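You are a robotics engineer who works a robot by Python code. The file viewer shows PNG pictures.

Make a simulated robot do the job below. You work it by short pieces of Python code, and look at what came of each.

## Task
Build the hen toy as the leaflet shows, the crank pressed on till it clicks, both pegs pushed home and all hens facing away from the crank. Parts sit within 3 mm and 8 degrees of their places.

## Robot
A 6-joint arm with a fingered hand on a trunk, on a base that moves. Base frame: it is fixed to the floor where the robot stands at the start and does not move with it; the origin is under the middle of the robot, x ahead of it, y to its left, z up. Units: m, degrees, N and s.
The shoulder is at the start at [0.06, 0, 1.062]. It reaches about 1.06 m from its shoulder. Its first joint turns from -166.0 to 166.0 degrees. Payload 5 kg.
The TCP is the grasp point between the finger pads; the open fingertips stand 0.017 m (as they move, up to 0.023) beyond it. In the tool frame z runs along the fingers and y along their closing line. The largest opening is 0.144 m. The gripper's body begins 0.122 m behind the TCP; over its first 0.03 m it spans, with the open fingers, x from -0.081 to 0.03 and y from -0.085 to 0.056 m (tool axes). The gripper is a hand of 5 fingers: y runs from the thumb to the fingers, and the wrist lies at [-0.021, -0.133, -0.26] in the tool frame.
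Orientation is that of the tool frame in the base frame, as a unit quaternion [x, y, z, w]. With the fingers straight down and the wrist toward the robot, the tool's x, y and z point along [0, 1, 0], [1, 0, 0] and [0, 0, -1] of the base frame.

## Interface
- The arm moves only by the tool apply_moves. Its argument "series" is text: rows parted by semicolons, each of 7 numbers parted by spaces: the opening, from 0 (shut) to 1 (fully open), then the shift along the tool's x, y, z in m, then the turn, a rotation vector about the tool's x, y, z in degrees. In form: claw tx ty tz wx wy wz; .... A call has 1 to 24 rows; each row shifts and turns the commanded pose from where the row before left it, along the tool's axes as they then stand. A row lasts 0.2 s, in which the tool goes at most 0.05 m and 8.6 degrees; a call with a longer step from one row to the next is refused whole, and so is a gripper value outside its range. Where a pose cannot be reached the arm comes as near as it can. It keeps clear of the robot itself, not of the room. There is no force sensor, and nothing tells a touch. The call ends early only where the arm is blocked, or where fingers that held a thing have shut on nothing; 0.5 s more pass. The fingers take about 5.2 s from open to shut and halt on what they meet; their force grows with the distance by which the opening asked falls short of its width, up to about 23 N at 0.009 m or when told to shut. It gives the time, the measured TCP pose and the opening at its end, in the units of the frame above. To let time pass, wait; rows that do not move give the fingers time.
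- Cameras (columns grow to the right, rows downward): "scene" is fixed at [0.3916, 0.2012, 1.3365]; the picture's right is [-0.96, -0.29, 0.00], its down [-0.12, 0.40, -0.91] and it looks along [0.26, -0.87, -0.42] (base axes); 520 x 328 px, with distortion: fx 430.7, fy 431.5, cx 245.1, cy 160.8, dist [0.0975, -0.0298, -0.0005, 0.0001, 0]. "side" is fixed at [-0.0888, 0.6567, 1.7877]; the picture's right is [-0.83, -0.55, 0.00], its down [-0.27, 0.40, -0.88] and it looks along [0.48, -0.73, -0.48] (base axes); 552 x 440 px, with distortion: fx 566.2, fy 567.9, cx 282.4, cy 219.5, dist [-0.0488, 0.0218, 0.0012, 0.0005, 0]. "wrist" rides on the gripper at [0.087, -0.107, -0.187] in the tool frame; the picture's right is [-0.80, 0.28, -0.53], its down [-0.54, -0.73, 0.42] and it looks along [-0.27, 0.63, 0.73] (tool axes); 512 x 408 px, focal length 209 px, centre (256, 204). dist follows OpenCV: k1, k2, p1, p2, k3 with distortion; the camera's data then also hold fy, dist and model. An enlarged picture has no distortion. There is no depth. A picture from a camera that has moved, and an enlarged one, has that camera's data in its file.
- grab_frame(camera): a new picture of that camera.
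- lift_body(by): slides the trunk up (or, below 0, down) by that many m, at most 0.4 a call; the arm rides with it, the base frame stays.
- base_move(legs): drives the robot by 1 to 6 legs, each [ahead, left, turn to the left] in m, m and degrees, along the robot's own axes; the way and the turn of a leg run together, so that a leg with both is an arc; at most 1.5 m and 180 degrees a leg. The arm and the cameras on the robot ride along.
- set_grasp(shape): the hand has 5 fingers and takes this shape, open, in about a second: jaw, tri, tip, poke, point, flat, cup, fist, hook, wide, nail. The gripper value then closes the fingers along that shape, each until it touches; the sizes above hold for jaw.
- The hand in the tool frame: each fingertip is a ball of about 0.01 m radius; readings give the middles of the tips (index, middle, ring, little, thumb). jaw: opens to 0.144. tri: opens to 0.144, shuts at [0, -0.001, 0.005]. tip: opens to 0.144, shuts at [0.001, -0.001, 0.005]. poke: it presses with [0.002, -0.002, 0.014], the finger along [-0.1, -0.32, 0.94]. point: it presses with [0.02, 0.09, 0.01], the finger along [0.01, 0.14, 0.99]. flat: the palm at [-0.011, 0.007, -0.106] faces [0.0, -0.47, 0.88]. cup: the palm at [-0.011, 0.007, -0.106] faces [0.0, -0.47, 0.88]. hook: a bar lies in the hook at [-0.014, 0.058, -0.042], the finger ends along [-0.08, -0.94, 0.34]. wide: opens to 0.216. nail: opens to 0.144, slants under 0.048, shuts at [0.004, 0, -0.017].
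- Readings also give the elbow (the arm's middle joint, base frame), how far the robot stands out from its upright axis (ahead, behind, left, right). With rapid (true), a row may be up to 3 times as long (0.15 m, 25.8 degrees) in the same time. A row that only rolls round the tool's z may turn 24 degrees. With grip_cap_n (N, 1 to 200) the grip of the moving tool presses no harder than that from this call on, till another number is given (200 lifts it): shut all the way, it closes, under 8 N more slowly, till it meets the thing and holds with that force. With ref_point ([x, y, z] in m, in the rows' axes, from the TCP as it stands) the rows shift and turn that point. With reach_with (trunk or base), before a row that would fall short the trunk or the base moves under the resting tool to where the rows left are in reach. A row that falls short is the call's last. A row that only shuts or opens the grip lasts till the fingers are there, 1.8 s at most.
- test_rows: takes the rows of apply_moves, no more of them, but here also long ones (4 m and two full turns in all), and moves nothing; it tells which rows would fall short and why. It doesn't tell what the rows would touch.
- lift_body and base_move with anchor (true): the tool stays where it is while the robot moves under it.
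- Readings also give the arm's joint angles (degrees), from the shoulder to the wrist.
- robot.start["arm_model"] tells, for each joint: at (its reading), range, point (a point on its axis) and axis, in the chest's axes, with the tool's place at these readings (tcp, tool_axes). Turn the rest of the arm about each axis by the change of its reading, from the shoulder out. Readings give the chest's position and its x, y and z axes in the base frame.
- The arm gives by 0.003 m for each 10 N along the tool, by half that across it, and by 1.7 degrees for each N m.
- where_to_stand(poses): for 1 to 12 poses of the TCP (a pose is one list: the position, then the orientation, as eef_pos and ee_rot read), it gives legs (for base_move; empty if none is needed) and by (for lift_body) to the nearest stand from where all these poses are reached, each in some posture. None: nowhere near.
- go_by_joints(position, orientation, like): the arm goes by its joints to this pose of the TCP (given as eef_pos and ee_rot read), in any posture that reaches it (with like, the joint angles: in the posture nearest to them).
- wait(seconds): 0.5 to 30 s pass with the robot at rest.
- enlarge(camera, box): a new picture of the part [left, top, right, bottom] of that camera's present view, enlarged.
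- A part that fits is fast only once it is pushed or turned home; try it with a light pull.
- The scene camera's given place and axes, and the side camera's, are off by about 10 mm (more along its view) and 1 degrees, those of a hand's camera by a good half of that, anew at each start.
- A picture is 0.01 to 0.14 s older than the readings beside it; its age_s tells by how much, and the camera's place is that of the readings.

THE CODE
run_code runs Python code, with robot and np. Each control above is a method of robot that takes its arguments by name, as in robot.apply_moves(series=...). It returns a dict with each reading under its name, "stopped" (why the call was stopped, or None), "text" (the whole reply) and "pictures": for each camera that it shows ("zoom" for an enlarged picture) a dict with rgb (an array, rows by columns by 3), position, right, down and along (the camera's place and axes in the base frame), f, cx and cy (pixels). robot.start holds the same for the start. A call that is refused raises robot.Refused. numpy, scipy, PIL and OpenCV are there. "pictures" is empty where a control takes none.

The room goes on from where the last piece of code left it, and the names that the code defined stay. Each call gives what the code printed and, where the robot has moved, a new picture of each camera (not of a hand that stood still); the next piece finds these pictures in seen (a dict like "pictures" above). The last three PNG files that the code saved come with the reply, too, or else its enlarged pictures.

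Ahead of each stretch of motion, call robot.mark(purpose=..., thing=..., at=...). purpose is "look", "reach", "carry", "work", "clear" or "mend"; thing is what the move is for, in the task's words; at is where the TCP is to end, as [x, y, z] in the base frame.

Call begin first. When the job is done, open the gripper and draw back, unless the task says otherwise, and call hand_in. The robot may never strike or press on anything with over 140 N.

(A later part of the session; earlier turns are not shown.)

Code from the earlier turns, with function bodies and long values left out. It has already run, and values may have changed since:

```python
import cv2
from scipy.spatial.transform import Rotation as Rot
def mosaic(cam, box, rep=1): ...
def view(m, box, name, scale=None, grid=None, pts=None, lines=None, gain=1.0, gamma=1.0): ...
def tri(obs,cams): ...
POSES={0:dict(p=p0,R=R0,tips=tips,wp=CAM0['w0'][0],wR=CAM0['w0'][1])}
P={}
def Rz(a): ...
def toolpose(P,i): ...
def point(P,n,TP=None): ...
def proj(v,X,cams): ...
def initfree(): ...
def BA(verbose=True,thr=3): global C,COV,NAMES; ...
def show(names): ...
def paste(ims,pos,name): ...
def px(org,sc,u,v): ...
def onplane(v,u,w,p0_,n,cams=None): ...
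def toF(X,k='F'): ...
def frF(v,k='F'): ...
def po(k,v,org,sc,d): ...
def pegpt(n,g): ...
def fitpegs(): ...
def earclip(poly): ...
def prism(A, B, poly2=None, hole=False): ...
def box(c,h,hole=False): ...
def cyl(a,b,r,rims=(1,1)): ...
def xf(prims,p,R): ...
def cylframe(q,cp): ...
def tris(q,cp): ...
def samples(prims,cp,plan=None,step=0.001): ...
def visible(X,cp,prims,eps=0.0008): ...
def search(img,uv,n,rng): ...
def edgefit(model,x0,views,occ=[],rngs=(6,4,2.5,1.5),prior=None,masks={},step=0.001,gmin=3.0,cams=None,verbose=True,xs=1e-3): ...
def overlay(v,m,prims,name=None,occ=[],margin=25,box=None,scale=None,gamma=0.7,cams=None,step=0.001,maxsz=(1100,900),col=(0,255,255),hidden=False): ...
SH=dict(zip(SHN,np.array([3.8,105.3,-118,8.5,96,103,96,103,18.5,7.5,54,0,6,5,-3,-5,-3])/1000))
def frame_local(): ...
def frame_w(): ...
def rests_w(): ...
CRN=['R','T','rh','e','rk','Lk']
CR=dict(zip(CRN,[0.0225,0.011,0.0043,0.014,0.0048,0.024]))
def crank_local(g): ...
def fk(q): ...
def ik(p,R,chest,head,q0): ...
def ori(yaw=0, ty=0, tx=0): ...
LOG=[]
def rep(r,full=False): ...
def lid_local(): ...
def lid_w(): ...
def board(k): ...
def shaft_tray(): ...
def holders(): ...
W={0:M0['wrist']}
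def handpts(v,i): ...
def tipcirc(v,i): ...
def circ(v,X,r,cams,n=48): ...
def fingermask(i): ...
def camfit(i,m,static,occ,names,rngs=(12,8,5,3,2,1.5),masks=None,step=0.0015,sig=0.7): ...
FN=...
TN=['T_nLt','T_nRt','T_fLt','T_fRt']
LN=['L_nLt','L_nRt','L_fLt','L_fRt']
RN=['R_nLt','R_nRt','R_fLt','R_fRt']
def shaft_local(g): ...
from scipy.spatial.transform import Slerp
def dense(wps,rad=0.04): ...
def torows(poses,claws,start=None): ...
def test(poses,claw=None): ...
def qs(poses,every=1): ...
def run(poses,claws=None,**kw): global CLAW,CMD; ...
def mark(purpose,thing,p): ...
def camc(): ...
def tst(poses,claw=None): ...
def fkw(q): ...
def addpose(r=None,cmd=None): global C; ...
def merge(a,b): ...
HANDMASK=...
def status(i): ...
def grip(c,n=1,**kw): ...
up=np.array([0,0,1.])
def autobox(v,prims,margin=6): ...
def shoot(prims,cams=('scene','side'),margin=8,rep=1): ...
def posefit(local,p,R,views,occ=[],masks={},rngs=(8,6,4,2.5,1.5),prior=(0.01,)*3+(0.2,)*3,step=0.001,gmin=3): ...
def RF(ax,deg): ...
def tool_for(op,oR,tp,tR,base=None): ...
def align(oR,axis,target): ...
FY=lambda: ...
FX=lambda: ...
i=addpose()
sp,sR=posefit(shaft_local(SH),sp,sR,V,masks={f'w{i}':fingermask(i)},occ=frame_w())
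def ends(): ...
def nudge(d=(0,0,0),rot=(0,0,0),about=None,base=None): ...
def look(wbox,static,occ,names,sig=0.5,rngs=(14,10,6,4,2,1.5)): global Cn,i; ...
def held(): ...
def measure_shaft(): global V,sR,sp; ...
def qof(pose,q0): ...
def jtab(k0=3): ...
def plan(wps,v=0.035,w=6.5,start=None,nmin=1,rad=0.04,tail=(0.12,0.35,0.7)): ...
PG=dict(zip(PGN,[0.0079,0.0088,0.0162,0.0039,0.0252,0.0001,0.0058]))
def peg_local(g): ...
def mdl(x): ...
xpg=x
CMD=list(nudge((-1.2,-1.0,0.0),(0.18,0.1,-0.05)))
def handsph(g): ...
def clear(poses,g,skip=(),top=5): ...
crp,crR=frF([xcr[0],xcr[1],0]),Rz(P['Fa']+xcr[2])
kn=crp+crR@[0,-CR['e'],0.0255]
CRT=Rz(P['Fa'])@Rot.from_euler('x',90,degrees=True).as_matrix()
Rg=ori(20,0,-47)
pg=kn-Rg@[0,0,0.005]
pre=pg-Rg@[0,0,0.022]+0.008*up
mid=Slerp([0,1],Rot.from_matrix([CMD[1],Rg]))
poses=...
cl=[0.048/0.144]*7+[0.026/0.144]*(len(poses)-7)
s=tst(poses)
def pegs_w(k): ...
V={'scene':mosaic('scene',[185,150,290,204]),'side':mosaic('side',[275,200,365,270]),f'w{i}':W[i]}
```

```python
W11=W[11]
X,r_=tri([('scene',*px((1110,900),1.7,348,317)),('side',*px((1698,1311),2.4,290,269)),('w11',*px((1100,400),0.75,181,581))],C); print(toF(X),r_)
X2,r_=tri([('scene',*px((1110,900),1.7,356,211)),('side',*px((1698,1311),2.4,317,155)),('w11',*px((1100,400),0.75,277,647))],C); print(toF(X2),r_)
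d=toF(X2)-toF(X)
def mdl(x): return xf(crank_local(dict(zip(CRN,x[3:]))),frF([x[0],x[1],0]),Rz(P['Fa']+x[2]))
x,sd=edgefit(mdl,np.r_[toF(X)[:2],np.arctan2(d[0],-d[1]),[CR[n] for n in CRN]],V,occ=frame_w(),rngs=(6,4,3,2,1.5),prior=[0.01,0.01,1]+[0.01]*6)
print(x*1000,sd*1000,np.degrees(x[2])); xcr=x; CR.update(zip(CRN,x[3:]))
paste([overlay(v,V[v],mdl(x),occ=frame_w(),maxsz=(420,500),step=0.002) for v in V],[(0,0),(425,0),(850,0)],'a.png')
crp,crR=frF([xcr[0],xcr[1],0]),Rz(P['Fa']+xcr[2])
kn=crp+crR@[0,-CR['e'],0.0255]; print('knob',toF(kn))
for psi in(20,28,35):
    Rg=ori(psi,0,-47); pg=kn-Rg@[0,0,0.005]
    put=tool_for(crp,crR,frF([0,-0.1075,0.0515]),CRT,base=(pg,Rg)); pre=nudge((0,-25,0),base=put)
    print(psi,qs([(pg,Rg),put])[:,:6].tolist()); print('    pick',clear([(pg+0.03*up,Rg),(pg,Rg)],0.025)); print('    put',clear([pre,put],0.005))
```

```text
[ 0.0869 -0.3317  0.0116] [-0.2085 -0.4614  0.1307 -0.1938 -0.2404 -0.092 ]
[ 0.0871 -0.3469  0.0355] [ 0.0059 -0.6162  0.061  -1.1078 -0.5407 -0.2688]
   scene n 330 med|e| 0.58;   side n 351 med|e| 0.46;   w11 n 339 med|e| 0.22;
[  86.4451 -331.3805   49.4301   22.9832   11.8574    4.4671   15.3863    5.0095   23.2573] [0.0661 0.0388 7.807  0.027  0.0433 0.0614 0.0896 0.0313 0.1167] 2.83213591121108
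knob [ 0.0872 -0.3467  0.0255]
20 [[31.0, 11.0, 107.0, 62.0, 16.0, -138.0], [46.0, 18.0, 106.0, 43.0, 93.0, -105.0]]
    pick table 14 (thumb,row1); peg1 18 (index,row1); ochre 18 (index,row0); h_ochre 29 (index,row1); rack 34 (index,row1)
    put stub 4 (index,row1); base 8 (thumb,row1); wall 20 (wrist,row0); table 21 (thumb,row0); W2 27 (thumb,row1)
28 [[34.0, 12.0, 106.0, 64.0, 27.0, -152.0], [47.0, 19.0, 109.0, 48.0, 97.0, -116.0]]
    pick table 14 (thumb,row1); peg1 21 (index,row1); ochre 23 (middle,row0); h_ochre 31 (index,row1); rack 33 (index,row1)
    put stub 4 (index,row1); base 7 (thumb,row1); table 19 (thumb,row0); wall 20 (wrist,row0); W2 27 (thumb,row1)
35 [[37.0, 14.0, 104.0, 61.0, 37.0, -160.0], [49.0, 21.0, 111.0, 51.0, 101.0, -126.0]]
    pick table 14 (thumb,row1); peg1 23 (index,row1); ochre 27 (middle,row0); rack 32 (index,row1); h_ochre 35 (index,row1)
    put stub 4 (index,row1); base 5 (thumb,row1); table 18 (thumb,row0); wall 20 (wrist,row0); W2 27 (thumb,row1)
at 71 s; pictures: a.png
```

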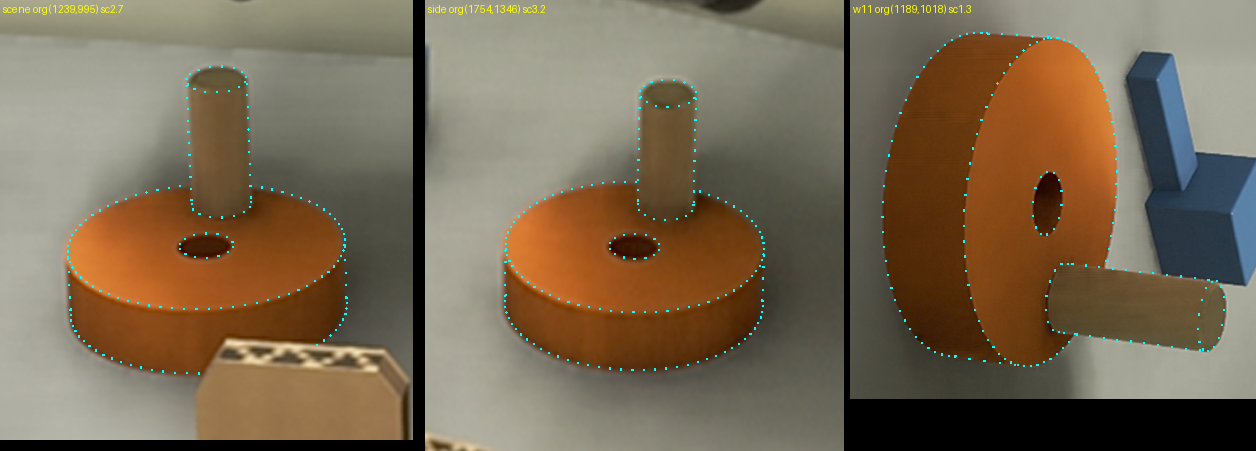

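```python
Rg=ori(26,0,-47); pg=kn-Rg@[0.0005,0,0.005]
mark('reach','crank',pg)
poses=plan([(CMD[0]+0.01*up+(pg-CMD[0])*[0.3,0.3,0],ori(22,0,-47),0.015),(pg+0.032*up,Rg,0.012),(pg,Rg)],v=0.013)
print(len(poses),clear(poses,0.026)); s=tst(poses); print(s); assert s.startswith('every')
r=run(poses)
look([60,0,335,400],board('R')+pegs_w(1)+pegs_w(2),holders()+xf(crank_local(CR),crp,crR),[],sig=0.7)
V=shoot(xf(crank_local(CR),crp,crR),margin=14); V[f'w{i}']=W[i]
cp_,cR_=posefit(crank_local(CR),crp,crR,{f'w{i}':W[i]},masks={f'w{i}':fingermask(i)},prior=(0.01,)*3+(0.001,0.001,0.02))
p,R=toolpose(P,i); print('knob in tool',R.T@(cp_+cR_@[0,-CR['e'],0.0255]-p)*1000, 'knob-tipmid F',(cp_+cR_@[0,-CR['e'],0.0255]-p-R@POSES[i]['tips'][[0,4]].mean(0))@Rz(P['Fa'])*1000)
paste([overlay(v,V[v],xf(crank_local(CR),crp,crR),occ=frame_w(),maxsz=(420,600),step=0.002,margin=40 if v[0]=='s' else 90) for v in V],[(0,0),(425,0),(850,0)],'a.png')
```

```text
9 table 15 (thumb,row8); peg1 20 (index,row8); ochre 22 (index,row5); wall 30 (thumb,row0); h_ochre 31 (index,row8)
every row is in reach
t 72.9 stop None F [  84.8 -343.5   29. ] gap 0.0242 q [34.0, 12.2, 0.0, 105.6, 63.5, 24.3, -148.6] chest [0.0968, -0.4411, 0.842]
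   tips [[1.3, 22.1, 6.4], [-12.0, -4.8, -66.7], [-35.0, -9.7, -78.2], [-51.5, -11.4, -87.5], [0.2, -23.2, 4.5]]
   rows 9 read-cmd [-1.   0.2 -0.3] [ 0.11  0.08 -0.23]
pose 12 cam in tool [  85.9 -106.3 -185.4] rot diff [ 0.13  0.08 -0.07]
   w12 n 316 med|e| 0.24;
  camfit [-1.49 -1.31  0.26  6.81 -1.75  3.27] [0.16 0.22 0.24 0.85 0.86 0.69]
tool F [  86.55 -344.19   28.83] act-cmd [ 0.8  -0.43 -0.45] [-0.2   0.26 -0.46]
   w12 n 316 med|e| 0.3;
  pose F [  86.56 -331.1     0.02] d [0.11 0.28 0.02] [-0.05  0.02  0.26] sd [0.18 0.14 0.09] [0.05 0.05 0.25]
knob in tool [ 0.7821 -0.1862  3.9974] knob-tipmid F [-0.1349  1.1384  0.964 ]
at 73 s; pictures: scene, wrist, side, a.png
```

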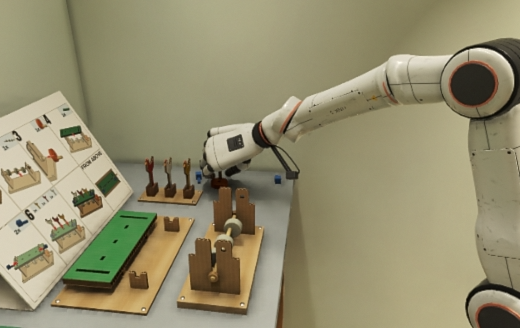

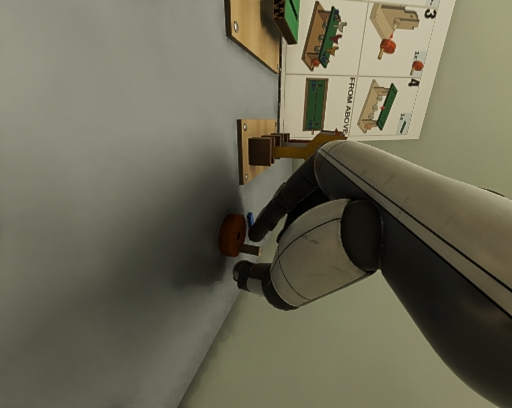

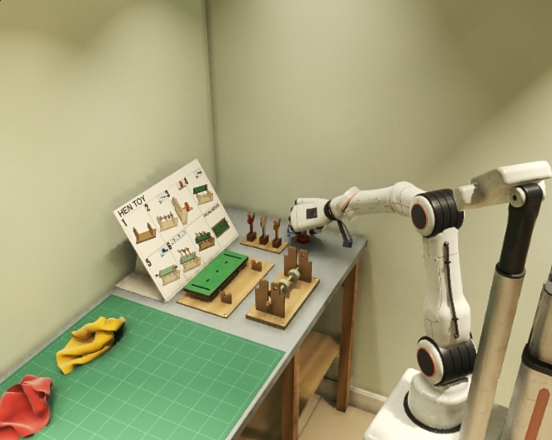

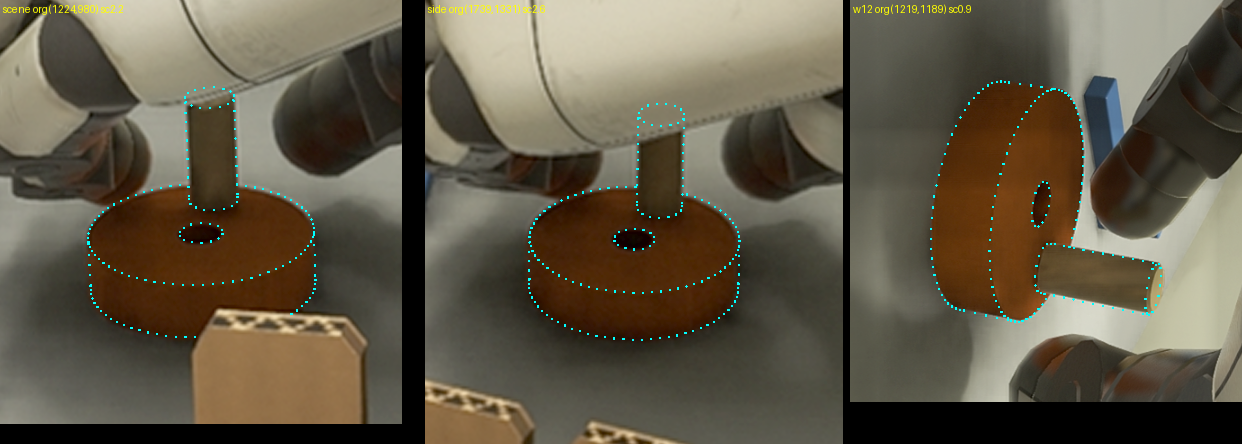

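```python
r=grip(0.0,2,grip_cap_n=15)
m=mosaic('wrist',[205,200,285,290]); V=shoot(xf(crank_local(CR),crp,crR),margin=14); V[f'w{i}']=m
cp_,cR_=posefit(crank_local(CR),crp,crR,V,occ=frame_w(),masks={f'w{i}':fingermask(i)},prior=(0.01,)*3+(0.1,0.1,0.3),rngs=(12,8,6,4,2.5,1.5),gmin=2)
paste([overlay(v,V[v],xf(crank_local(CR),cp_,cR_),occ=frame_w(),maxsz=(420,600),step=0.002,margin=40 if v[0]=='s' else 90,gamma=0.55) for v in V],[(0,0),(425,0),(850,0)],'a.png')
```

```text
t 74.6 stop None F [  85.9 -345.6   29.3] gap 0.0053 q [34.0, 12.2, 0.0, 105.6, 63.5, 24.3, -148.6] chest [0.0967, -0.4411, 0.842]
   tips [[2.1, 11.0, 5.5], [-11.6, -4.6, -76.7], [-34.0, -8.9, -88.3], [-50.7, -9.7, -96.0], [-0.4, -14.4, 3.3]]
   rows 2 read-cmd [ 0.2 -1.9  0. ] [ 0.11  0.08 -0.23]
   scene n 265 med|e| 0.45;   side n 283 med|e| 0.53;   w12 n 291 med|e| 0.34;
  pose F [  82.68 -331.21    0.44] d [-3.76  0.17  0.44] [-0.74  2.39  4.07] sd [0.1  0.08 0.05] [0.13 0.1  0.34]
at 75 s; pictures: scene, wrist, side, a.png
```

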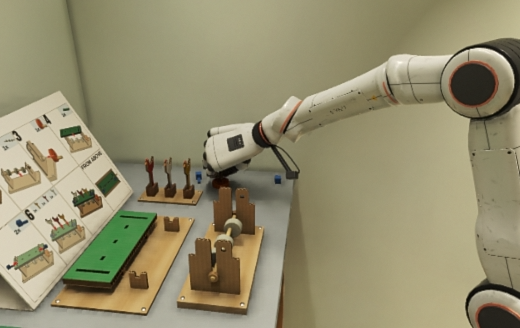

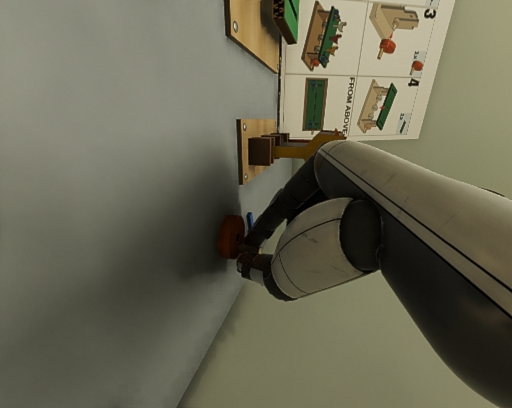

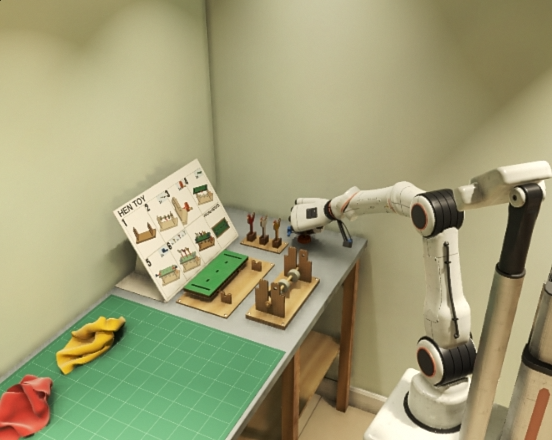

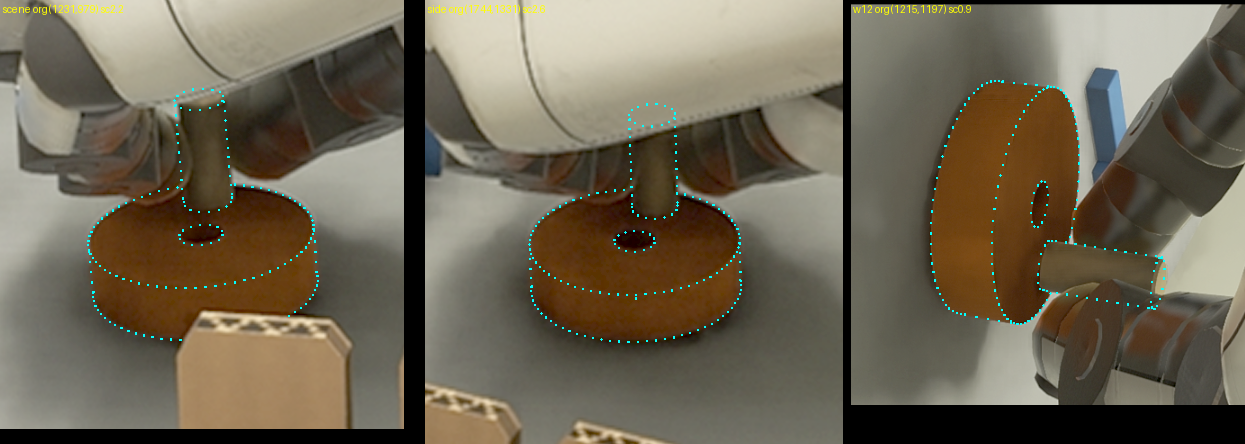

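```python
p,R=toolpose(P,i); inh=(R.T@(cp_-p),R.T@cR_)
def tool_at(op,oR): R=oR@inh[1].T; return op-R@inh[0],R
g=tool_at(frF([0,-0.130,0.125]),CRT)
mid=Slerp([0,1],Rot.from_matrix([CMD[1],g[1]]))
poses=plan([(CMD[0]+0.05*up,mid(0.03).as_matrix(),0.025),(frF([0.035,-0.22,0.12]),mid(0.55).as_matrix(),0.05),g],v=0.022,w=6)
print(len(poses)); print(qs(poses,2)); print(clear(poses,0.005)); s=tst(poses); print(s)
print([ (toF(p_+R_@inh[0])*1000).round().tolist() for p_,R_ in poses[::2]])
```

```text
20
[[  34.   12.  105.   61.   25. -146.    0.]
 [  34.   10.  102.   48.   30. -134.    0.]
 [  35.    9.   98.   39.   40. -122.    0.]
 [  37.    8.   96.   36.   52. -115.    0.]
 [  39.    8.   95.   34.   62. -109.    0.]
 [  41.    9.   94.   34.   72. -106.    0.]
 [  43.   10.   94.   36.   80. -103.    0.]
 [  45.   12.   96.   38.   87. -101.    0.]
 [  47.   14.   98.   40.   94. -100.    0.]
 [  48.   15.  100.   41.   97.  -99.    0.]]
table 22 (thumb,row0); ochre 22 (middle,row0); wall 29 (wrist,row19); peg1 31 (index,row0); h_ochre 40 (index,row0)
every row is in reach
[[82.0, -331.0, 8.0], [80.0, -326.0, 44.0], [72.0, -299.0, 63.0], [59.0, -264.0, 77.0], [46.0, -229.0, 93.0], [35.0, -199.0, 106.0], [24.0, -175.0, 114.0], [15.0, -156.0, 119.0], [5.0, -139.0, 123.0], [1.0, -131.0, 125.0]]
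at 75 s; pictures: scene, wrist, side
```

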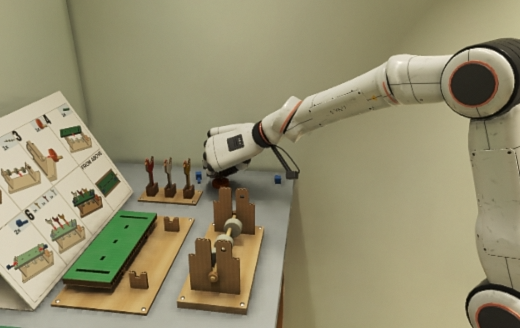

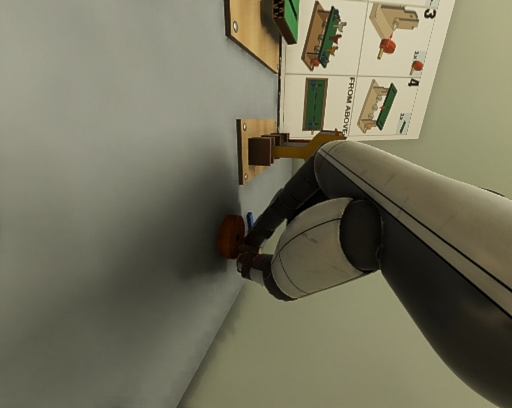

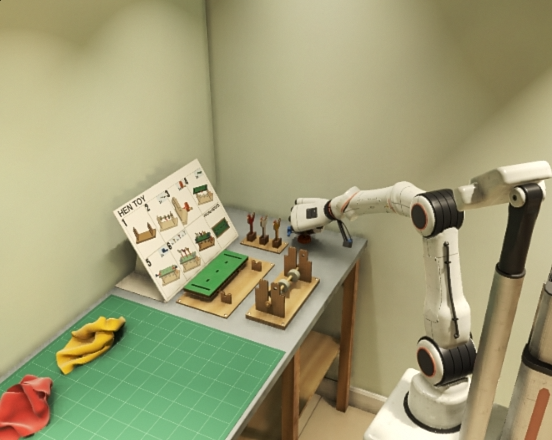

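```python
mark('carry','crank',tool_at(frF([0,-0.112,0.0515]),CRT)[0])
r=run(poses)
shp,shR=sp.copy(),sR.copy()
def shaft_w(): return xf(shaft_local(SH),shp,shR)
def crank_local(g):
    return [cyl([0,0,0],[0,0,g['T']],g['R']),cyl([0,-g['e'],g['T']],[0,-g['e'],g['T']+g['Lk']],g['rk']),dict(cyl([0,0,0],[0,0,g['T']],g['rh']),hole=True)]
look([20,60,340,400],frame_w()+board('T')+lid_w()+board('R'),lambda:shaft_w()+rests_w()+holders()+xf(crank_local(CR),*held()),FN+TN+LN)
cp_,cR_=held(); V=shoot(xf(crank_local(CR),cp_,cR_),margin=14); V[f'w{i}']=W[i]
paste([overlay(v,V[v],xf(crank_local(CR),cp_,cR_),occ=frame_w(),maxsz=(420,600),step=0.002,margin=40 if v[0]=='s' else 90,gamma=0.6) for v in V],[(0,0),(425,0),(850,0)],'a.png')
```

```text
t 79.0 stop None F [   0.6 -159.2  112.1] gap 0.0043 q [48.3, 15.2, 0.0, 99.9, 41.4, 97.4, -99.2] chest [0.0966, -0.4412, 0.842]
   tips [[2.1, 11.0, 5.5], [-12.4, -3.2, -84.4], [-35.7, -5.7, -93.1], [-53.0, -7.8, -100.8], [0.8, -15.2, 3.7]]
   rows 20 read-cmd [-0.5 -0.8  0.7] [ 0.06 -0.27 -0.03]
pose 13 cam in tool [  87.6 -106.  -188.2] rot diff [-0.06  0.11  0.  ]
   w13 n 2450 med|e| 0.23;
  camfit [-0.5  -0.27  0.34  0.07 -1.35 -1.24] [0.04 0.04 0.07 0.16 0.13 0.1 ]
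tool F [   1.02 -159.    112.24] act-cmd [-0.04 -0.66  0.85] [ 0.05 -0.13  0.04]
at 79 s; pictures: scene, wrist, side, a.png
```

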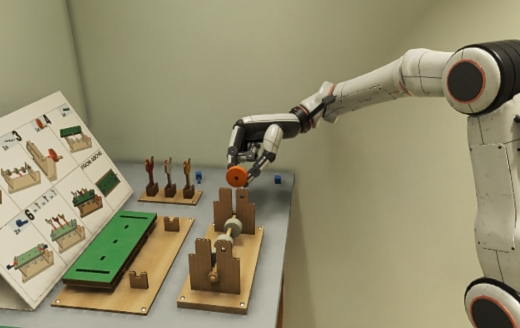

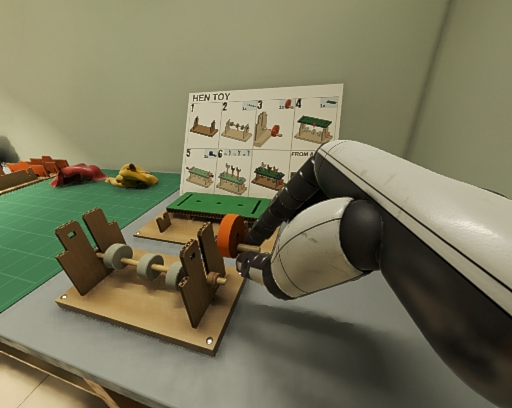

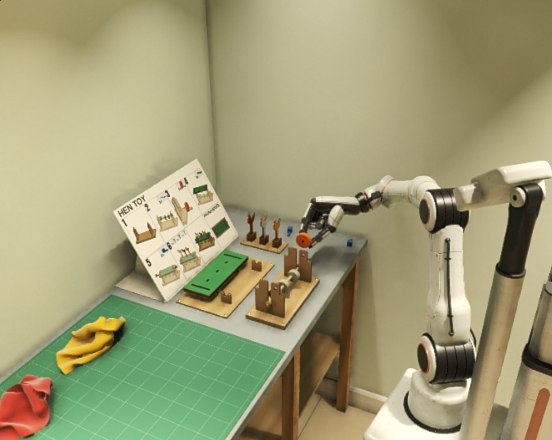

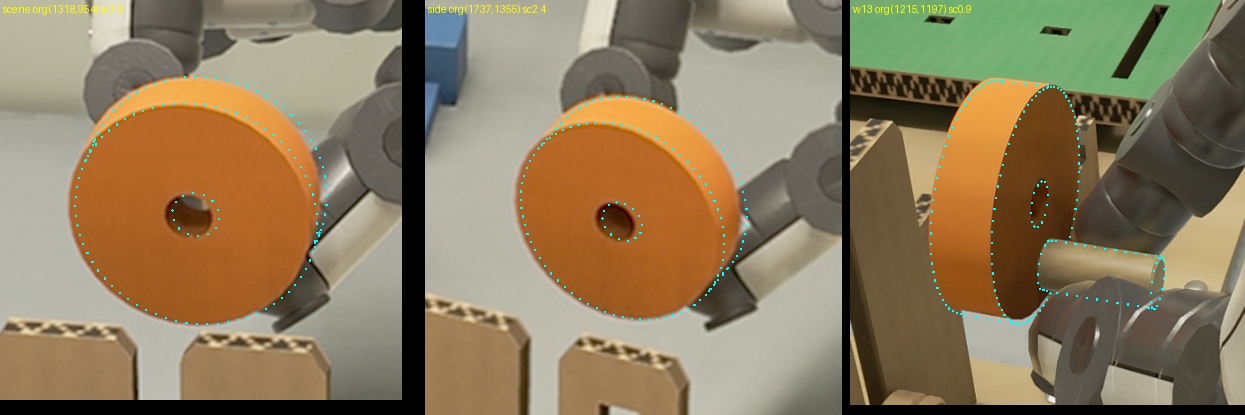

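```python
def thumbmask(i): 
    v=f'w{i}'; c=circ(v,point(P,f'tip4@{i}'),0.0125,C); return HANDMASK+[cv2.convexHull(np.r_[c,np.array([(268,258),(290,305)])*6].astype(np.float32))[:,0]]
cp_,cR_=posefit(crank_local(CR),cp_,cR_,V,occ=frame_w(),masks={f'w{i}':thumbmask(i)},prior=(0.01,)*3+(0.1,0.3,0.1),rngs=(8,6,4,2.5,1.5),step=0.0007)
def crinfo(): print('hole F',(toF(cp_)*1000).round(2),'axis',np.degrees((cR_[:,2]@Rz(P['Fa']))[[0,2]]).round(2),'knob dir',((-cR_[:,1])@Rz(P['Fa'])).round(3))
crinfo()
a_,b_=posefit(crank_local(CR),cp_,cR_,{f'w{i}':W[i]},occ=frame_w(),masks={f'w{i}':thumbmask(i)},prior=(0.01,)*3+(0.1,0.3,0.1),rngs=(2.5,1.5),step=0.0007)
p,R=toolpose(P,i); inh=(R.T@(cp_-p),R.T@cR_); inh_w=(R.T@(a_-p),R.T@b_)
paste([overlay(v,V[v],xf(crank_local(CR),cp_,cR_),occ=frame_w(),maxsz=(420,600),step=0.002,margin=15 if v[0]=='s' else 30,gamma=0.6) for v in V],[(0,0),(425,0),(850,0)],'a.png')
V2=shoot(shaft_w()); V2[f'w{i}']=W[i]
shp,shR=posefit(shaft_local(SH),shp,shR,V2,occ=frame_w()+xf(crank_local(CR),cp_,cR_),masks={f'w{i}':thumbmask(i)})
print('stub end',toF(shp+shR@[0,SH['yf'],0])*1000)
c=proj(f'w{i}',shp+shR@[0,-0.105,0],C); overlay(f'w{i}',W[i],shaft_w()+frame_w(),'b.png',box=[c[0]-100,c[1]-80,c[0]+100,c[1]+80],scale=5)
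view(W[i],[1060,480,2100,1250],'c.png',scale=1.2)
```

```text
scene n 382 med|e| 0.17;   side n 384 med|e| 0.14;   w13 n 401 med|e| 0.28;
  pose F [   1.19 -130.06  125.88] d [1.29 0.61 0.01] [ 0.02  1.66 -0.67] sd [0.03 0.02 0.03] [0.08 0.26 0.06]
hole F [   1.19 -130.06  125.88] axis [-0.63 -0.06] knob dir [-0.027  0.001 -1.   ]
   w13 n 417 med|e| 0.32;
  pose F [   0.71 -130.27  126.22] d [-0.48 -0.2   0.34] [ 0.02 -0.24  0.1 ] sd [0.18 0.08 0.15] [0.09 0.27 0.07]
   scene n 501 med|e| 0.55;   side n 611 med|e| 0.47;   w13 n 588 med|e| 0.49;
  pose F [ 0.5  -0.09 51.47] d [ 0.07 -0.54 -0.31] [0.08 2.22 0.17] sd [0.02 0.03 0.03] [0.03 0.4  0.02]
stub end [   0.3385 -118.5837   51.4192]
at 79 s; pictures: a.png, b.png, c.png
```

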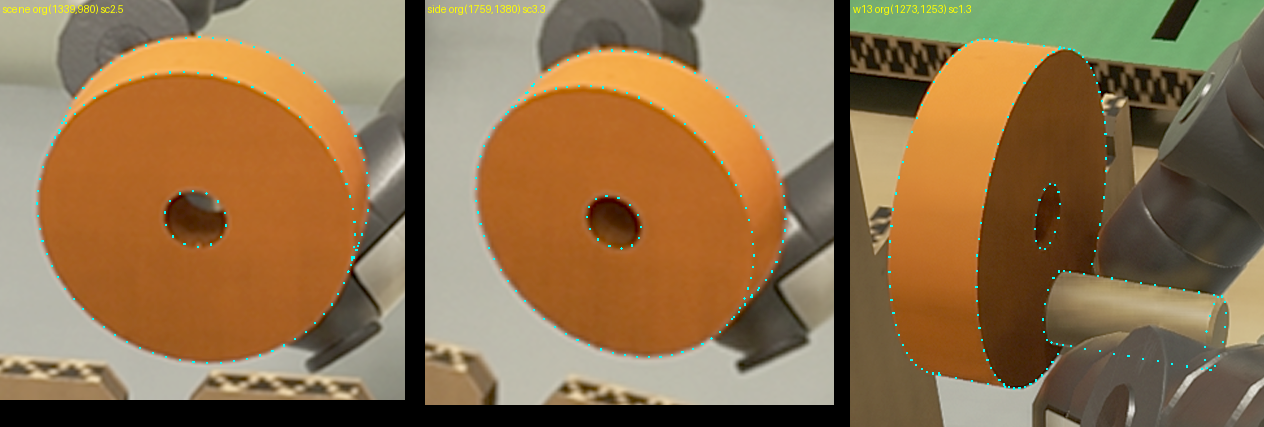

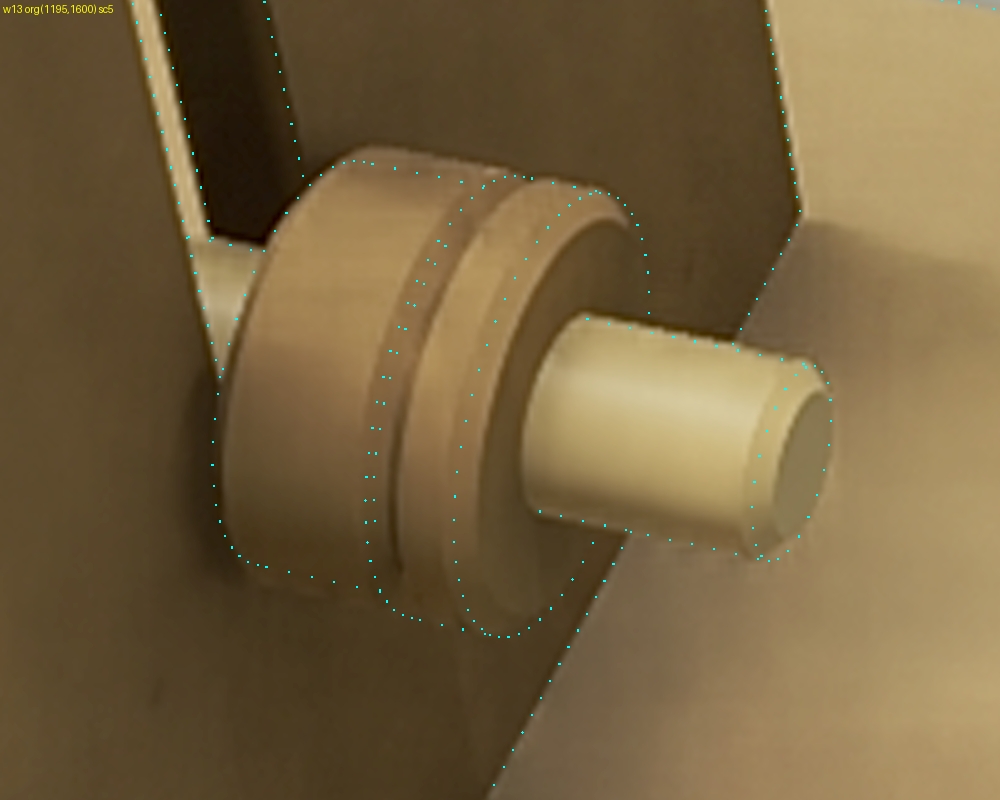

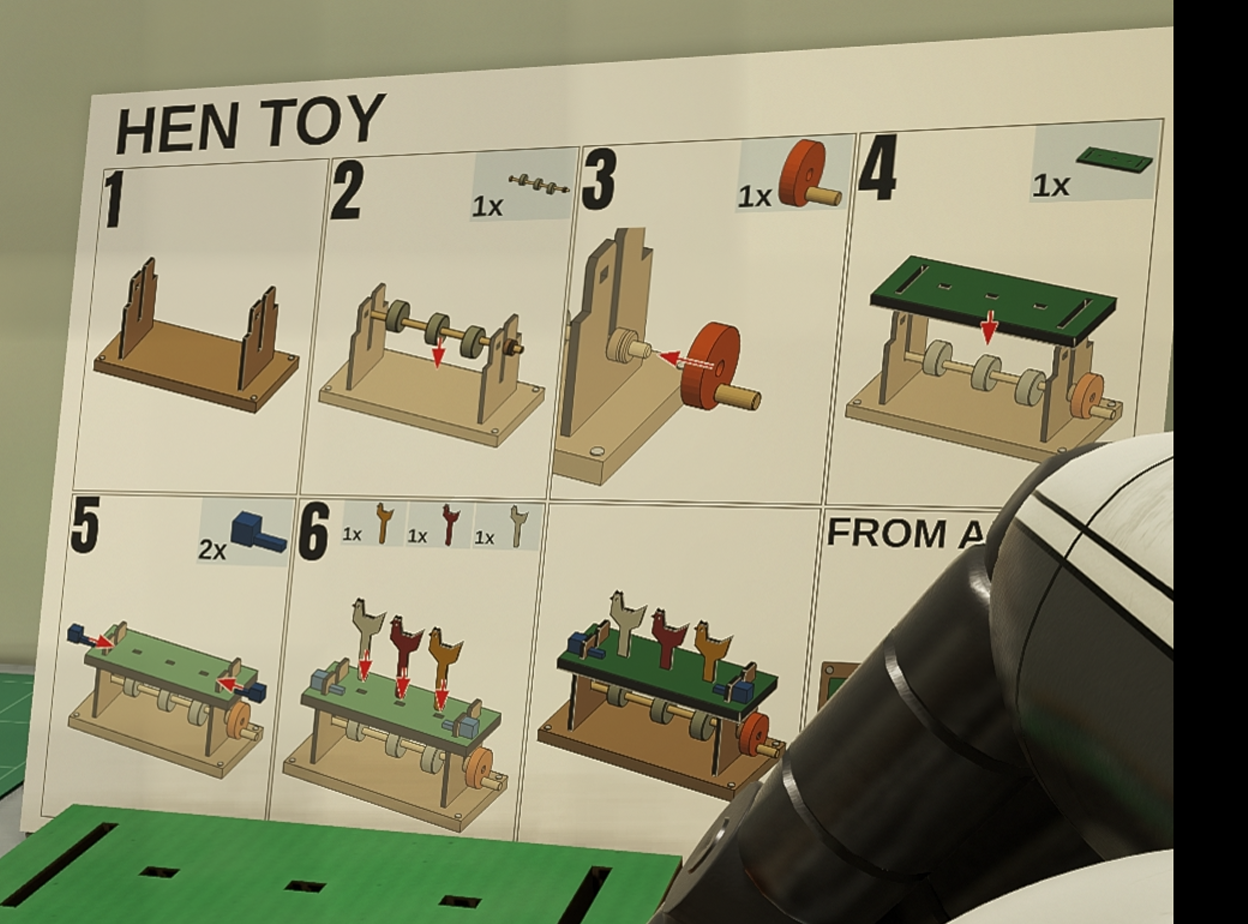

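```python
SH.update(r=0.004,rc=0.0087,c1f=0.104,c2f=0.108,yf=-0.119)
tR=align(cR_,[0,0,1],-FY())
g1=tool_for(cp_,cR_,frF([0.0003,-0.128,0.0525]),tR); g=tool_for(cp_,cR_,frF([0.0003,-0.1225,0.0522]),tR)
poses=plan([(*g1,0.004),g],v=0.014,tail=(0.08,0.2,0.45,0.75)); print(len(poses),clear(poses,0.005)); s=tst(poses); print(s); assert s.startswith('every')
r=run(poses)
def measure_crank(free=False):
    global cp_,cR_,V
    look([15,150,300,345],frame_w()+board('T')+lid_w(),lambda:shaft_w()+rests_w()+holders()+xf(crank_local(CR),*((cp_,cR_) if free else held())),FN+TN+LN)
    v=f'w{i}'
    if not free: cp_,cR_=held(); print(' as held:'); crinfo()
    V={'scene':mosaic('scene',[195,185,281,239],2),'side':mosaic('side',[252,235,344,308],2),v:W[i]}
    cp_,cR_=posefit(crank_local(CR),cp_,cR_,{v:W[i]},occ=frame_w(),masks={v:thumbmask(i)},prior=(0.01,)*3+(0.1,0.3,0.1),rngs=(10,6,4,2.5,1.5),step=0.0007); print(' wrist only:'); crinfo()
    c=proj(v,cp_,C)
    ims=[overlay(v,W[i],xf(crank_local(CR),cp_,cR_)+shaft_w()[:4],occ=frame_w(),step=0.002,box=[c[0]-170,c[1]-170,c[0]+230,c[1]+200],scale=2,gamma=0.6)]
    for u in('scene','side'):
        c=proj(u,cp_+0.012*up,C); ims.append(overlay(u,V[u],xf(crank_local(CR),cp_,cR_)+shaft_w(),occ=frame_w(),step=0.002,box=[c[0]-45,c[1]-45,c[0]+45,c[1]+45],scale=4))
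    paste(ims,[(0,0),(805,0),(805,370)],'a.png')
measure_crank()
```

```text
10 base 16 (thumb,row9); table 19 (thumb,row9); stub 19 (thumb,row9); wall 29 (wrist,row0); W2 41 (thumb,row9)
every row is in reach
t 81.2 stop None F [   1.9 -151.3   38. ] gap 0.0043 q [47.6, 19.8, 0.0, 105.0, 44.8, 93.4, -106.7] chest [0.0967, -0.4412, 0.842]
   tips [[2.1, 11.0, 5.5], [-12.4, -3.2, -84.4], [-35.7, -5.7, -93.1], [-53.0, -7.8, -100.8], [0.8, -15.2, 3.7]]
   rows 10 read-cmd [ 1.5 -0.5  0.3] [ 0.24  0.02 -0.08]
pose 14 cam in tool [  88.7 -106.9 -185.9] rot diff [-0.07 -0.05  0.03]
   w14 n 2285 med|e| 0.23;
  camfit [-0.63  0.7   0.81  0.56  0.59 -1.35] [0.03 0.03 0.05 0.13 0.1  0.1 ]
tool F [   2.52 -151.01   37.47] act-cmd [ 2.03 -0.22 -0.26] [ 0.17 -0.03  0.01]
 as held:
hole F [   2.41 -122.09   51.14] axis [-0.03 -0.12] knob dir [-0.028  0.002 -1.   ]
   w14 n 408 med|e| 0.21;
  pose F [   2.12 -122.16   51.27] d [-0.29 -0.08  0.13] [ 0.04 -0.47  0.11] sd [0.16 0.08 0.13] [0.09 0.26 0.07]
 wrist only:
hole F [   2.12 -122.16   51.27] axis [ 0.07 -0.16] knob dir [-0.02   0.003 -1.   ]
at 81 s; pictures: scene, wrist, side, a.png
```

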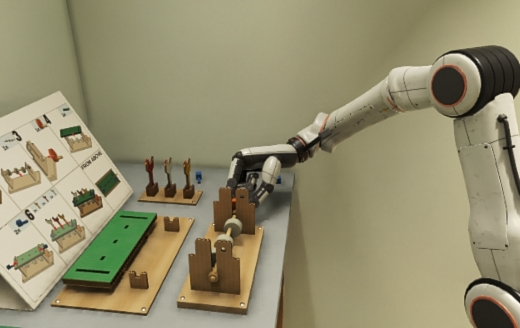

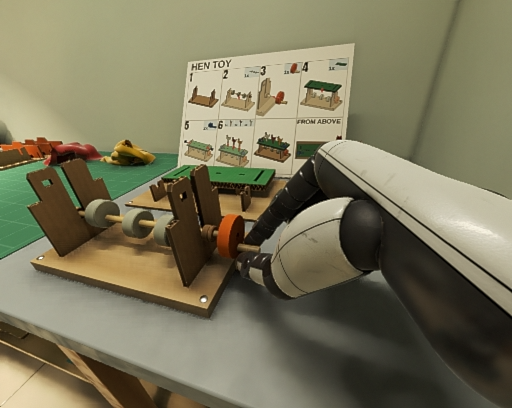

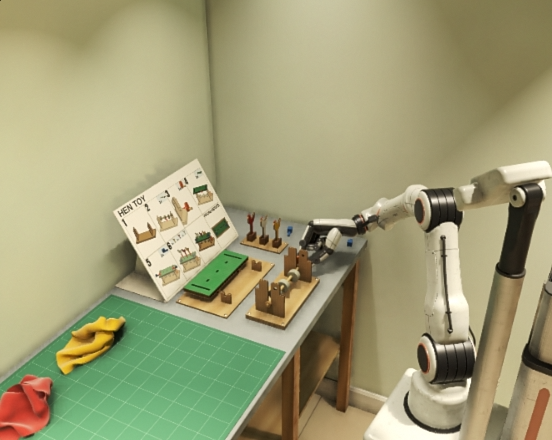

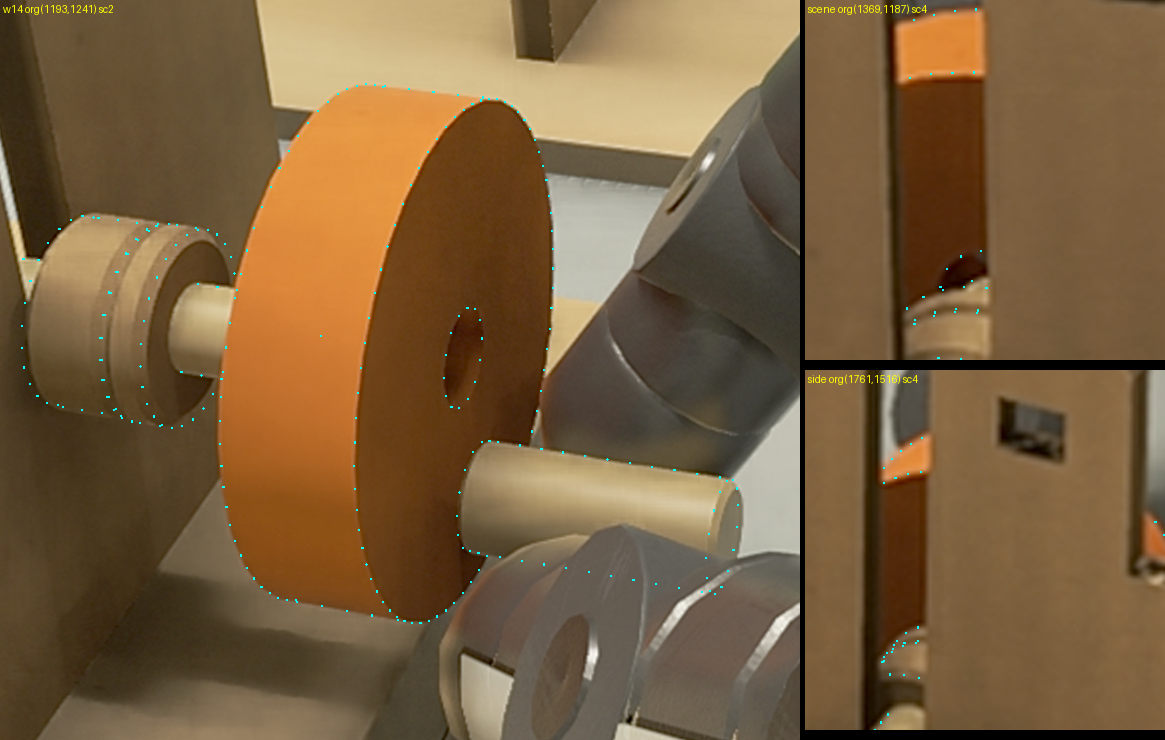

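```python
jtab(10); print(np.diff([qof(p_,LOG[-1]['joint angles']) for p_ in poses],axis=0).round(2))
```

```text
10 act-cmd [ 0.24 -0.08  0.02  0.04  0.29 -0.09] read-act [ 0.67  0.12 -0.14  0.13 -0.04 -0.21] dcmd 
11 act-cmd [ 0.18  0.28 -0.21  0.59  0.54 -0.67] read-act [ 0.44 -0.19  0.15  0.27 -0.23 -0.26] dcmd [ 25.18  28.04 -21.87  38.81 -15.65 -90.48]
12 act-cmd [-0.35  0.09 -0.13 -0.72 -0.89  1.35] read-act [ 0.75  0.06 -0.14  0.19  0.68 -0.57] dcmd [ -2.07   0.35   2.92   9.78   2.12 -13.41]
13 act-cmd [ 0.07  0.08 -0.15 -0.02  0.22 -0.12] read-act [ 0.48 -0.13  0.13  0.15 -0.24  0.03] dcmd [ 14.14   3.2   -5.96 -22.76  72.9   50.27]
14 act-cmd [-0.15  0.3  -0.29  0.16 -0.01  0.12] read-act [ 0.49 -0.09  0.14  0.18 -0.15 -0.02] dcmd [-0.49  4.34  5.23  3.2  -3.86 -7.69]
[[-0.02  0.47  0.56  0.3  -0.39 -0.84]
 [-0.02  0.74  0.79  0.45 -0.57 -1.26]
 [-0.02  0.79  0.73  0.45 -0.56 -1.26]
 [-0.02  0.84  0.68  0.45 -0.55 -1.26]
 [-0.02  0.88  0.62  0.46 -0.54 -1.26]
 [-0.02  0.69  0.43  0.34 -0.4  -0.94]
 [-0.14  0.09  0.55  0.33 -0.37 -0.45]
 [-0.15 -0.27  0.41  0.19 -0.21 -0.01]
 [-0.06 -0.11  0.16  0.08 -0.08 -0.  ]]
at 81 s; pictures: none, as the robot has not moved
```

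```python
r=run(plan([nudge((-1.6,1.2,0.2))],v=0.004,nmin=3))
measure_crank(); jtab(14)
```

```text
t 81.9 stop None F [  -0.4 -149.4   38.7] gap 0.0043 q [47.7, 19.4, 0.0, 105.5, 44.8, 93.4, -106.8] chest [0.0966, -0.4412, 0.842]
   tips [[2.1, 11.0, 5.5], [-12.4, -3.2, -84.4], [-35.7, -5.7, -93.1], [-53.0, -7.8, -100.8], [0.8, -15.2, 3.7]]
   rows 3 read-cmd [0.7 0.2 0.8] [ 0.24  0.02 -0.08]
pose 15 cam in tool [  88.3 -107.  -186.8] rot diff [-0.07 -0.03  0.01]
   w15 n 2290 med|e| 0.23;
  camfit [-0.9   0.53  1.34  0.51  1.32 -0.85] [0.03 0.03 0.05 0.13 0.1  0.1 ]
tool F [   0.41 -149.56   37.89] act-cmd [ 1.53  0.03 -0.04] [ 0.16 -0.06 -0.02]
 as held:
hole F [   0.32 -120.64   51.56] axis [-0.07 -0.11] knob dir [-0.028  0.002 -1.   ]
   w15 n 410 med|e| 0.22;
  pose F [  -0.   -120.73   51.71] d [-0.32 -0.09  0.15] [ 0.04 -0.49  0.1 ] sd [0.16 0.08 0.14] [0.09 0.27 0.07]
 wrist only:
hole F [  -0.   -120.73   51.71] axis [ 0.04 -0.15] knob dir [-0.019  0.003 -1.   ]
14 act-cmd [-0.15  0.3  -0.29  0.16 -0.01  0.12] read-act [ 0.49 -0.09  0.14  0.18 -0.15 -0.02] dcmd 
15 act-cmd [-0.11  0.19 -0.15  0.18 -0.01  0.07] read-act [ 0.48 -0.1   0.14  0.18 -0.19  0.05] dcmd [ 0.07 -0.28  0.37 -0.04  0.04 -0.12]
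at 82 s; pictures: scene, wrist, side, a.png
```

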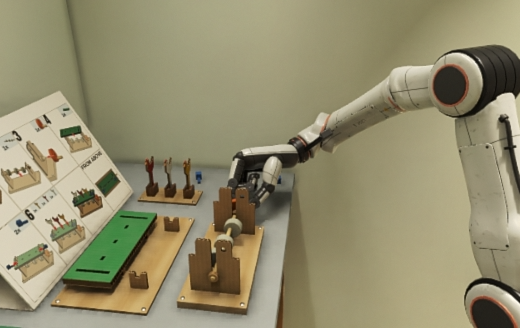

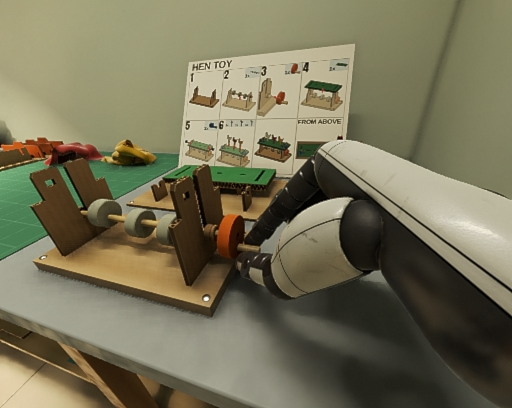

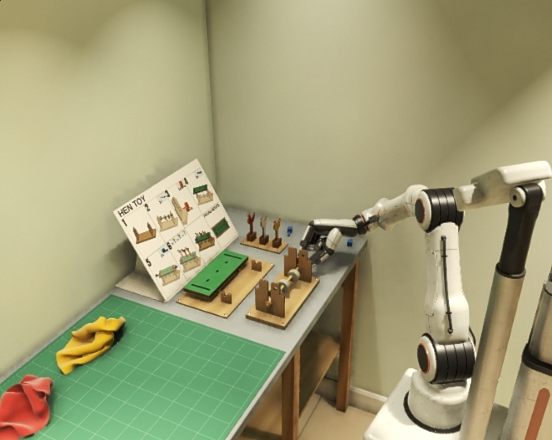

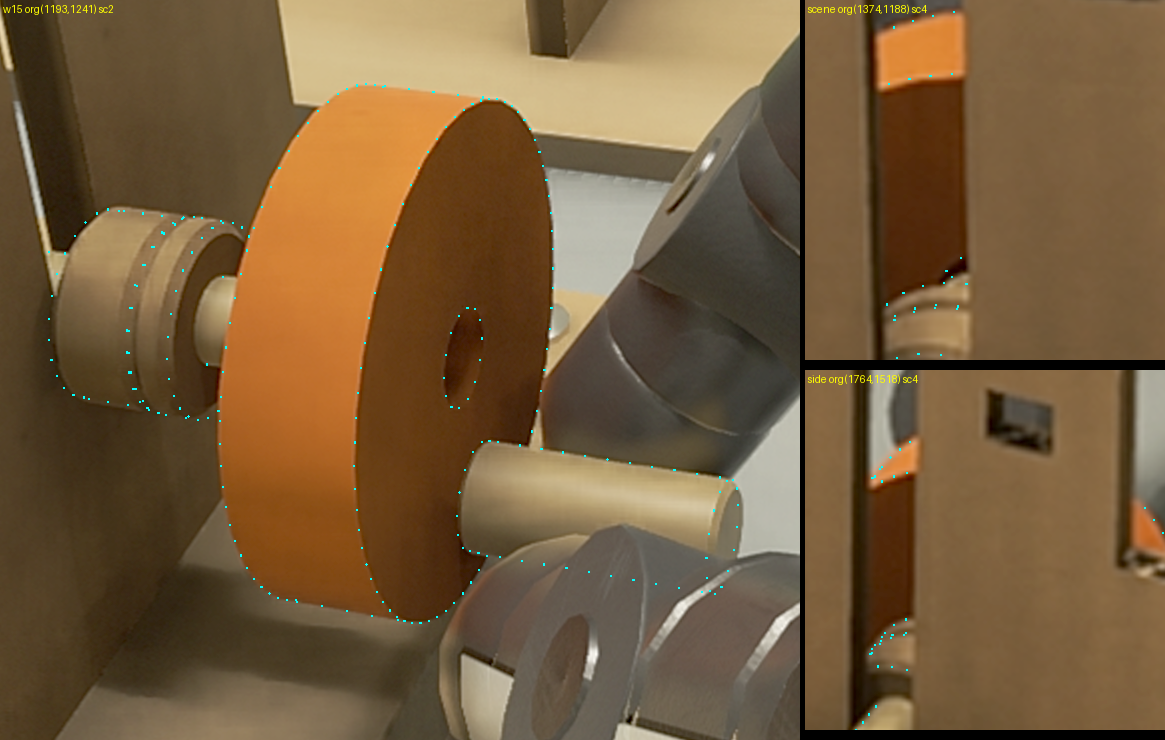

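```python
mark('work','crank',nudge((0,13,0))[0])
r=run(plan([nudge((0.2,6.0,-0.1))],v=0.0018))
measure_crank(); jtab(15)
```

```text
t 83.4 stop None F [  -0.9 -144.9   38.8] gap 0.0043 q [47.4, 18.8, 0.0, 106.3, 45.1, 93.0, -106.9] chest [0.0966, -0.4412, 0.842]
   tips [[2.1, 11.0, 5.5], [-12.4, -3.2, -84.4], [-35.7, -5.7, -93.1], [-53.0, -7.8, -100.8], [0.8, -15.2, 3.7]]
   rows 7 read-cmd [ 0.  -1.3  1. ] [ 0.24  0.02 -0.08]
pose 16 cam in tool [  87.1 -105.5 -185.9] rot diff [-0.08 -0.02  0.13]
   w16 n 2268 med|e| 0.22;
  camfit [-0.15  0.17  1.05  0.24  1.1  -0.47] [0.03 0.03 0.05 0.13 0.1  0.09]
tool F [   0.15 -144.65   37.81] act-cmd [ 1.07 -1.07 -0.02] [ 0.18 -0.05  0.01]
 as held:
hole F [   0.04 -115.74   51.49] axis [-0.03 -0.13] knob dir [-0.028  0.002 -1.   ]
   w16 n 413 med|e| 0.25;
  pose F [  -0.28 -115.83   51.64] d [-0.32 -0.09  0.15] [ 0.03 -0.53  0.1 ] sd [0.17 0.08 0.14] [0.09 0.27 0.07]
 wrist only:
hole F [  -0.28 -115.83   51.64] axis [ 0.07 -0.16] knob dir [-0.019  0.003 -1.   ]
15 act-cmd [-0.11  0.19 -0.15  0.18 -0.01  0.07] read-act [ 0.48 -0.1   0.14  0.18 -0.19  0.05] dcmd 
16 act-cmd [ 0.    0.31 -0.32  0.02  0.16  0.03] read-act [ 0.47 -0.15  0.13  0.16 -0.24 -0.04] dcmd [-0.4  -0.67  0.97  0.49 -0.53  0.02]
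at 83 s; pictures: scene, wrist, side, a.png
```

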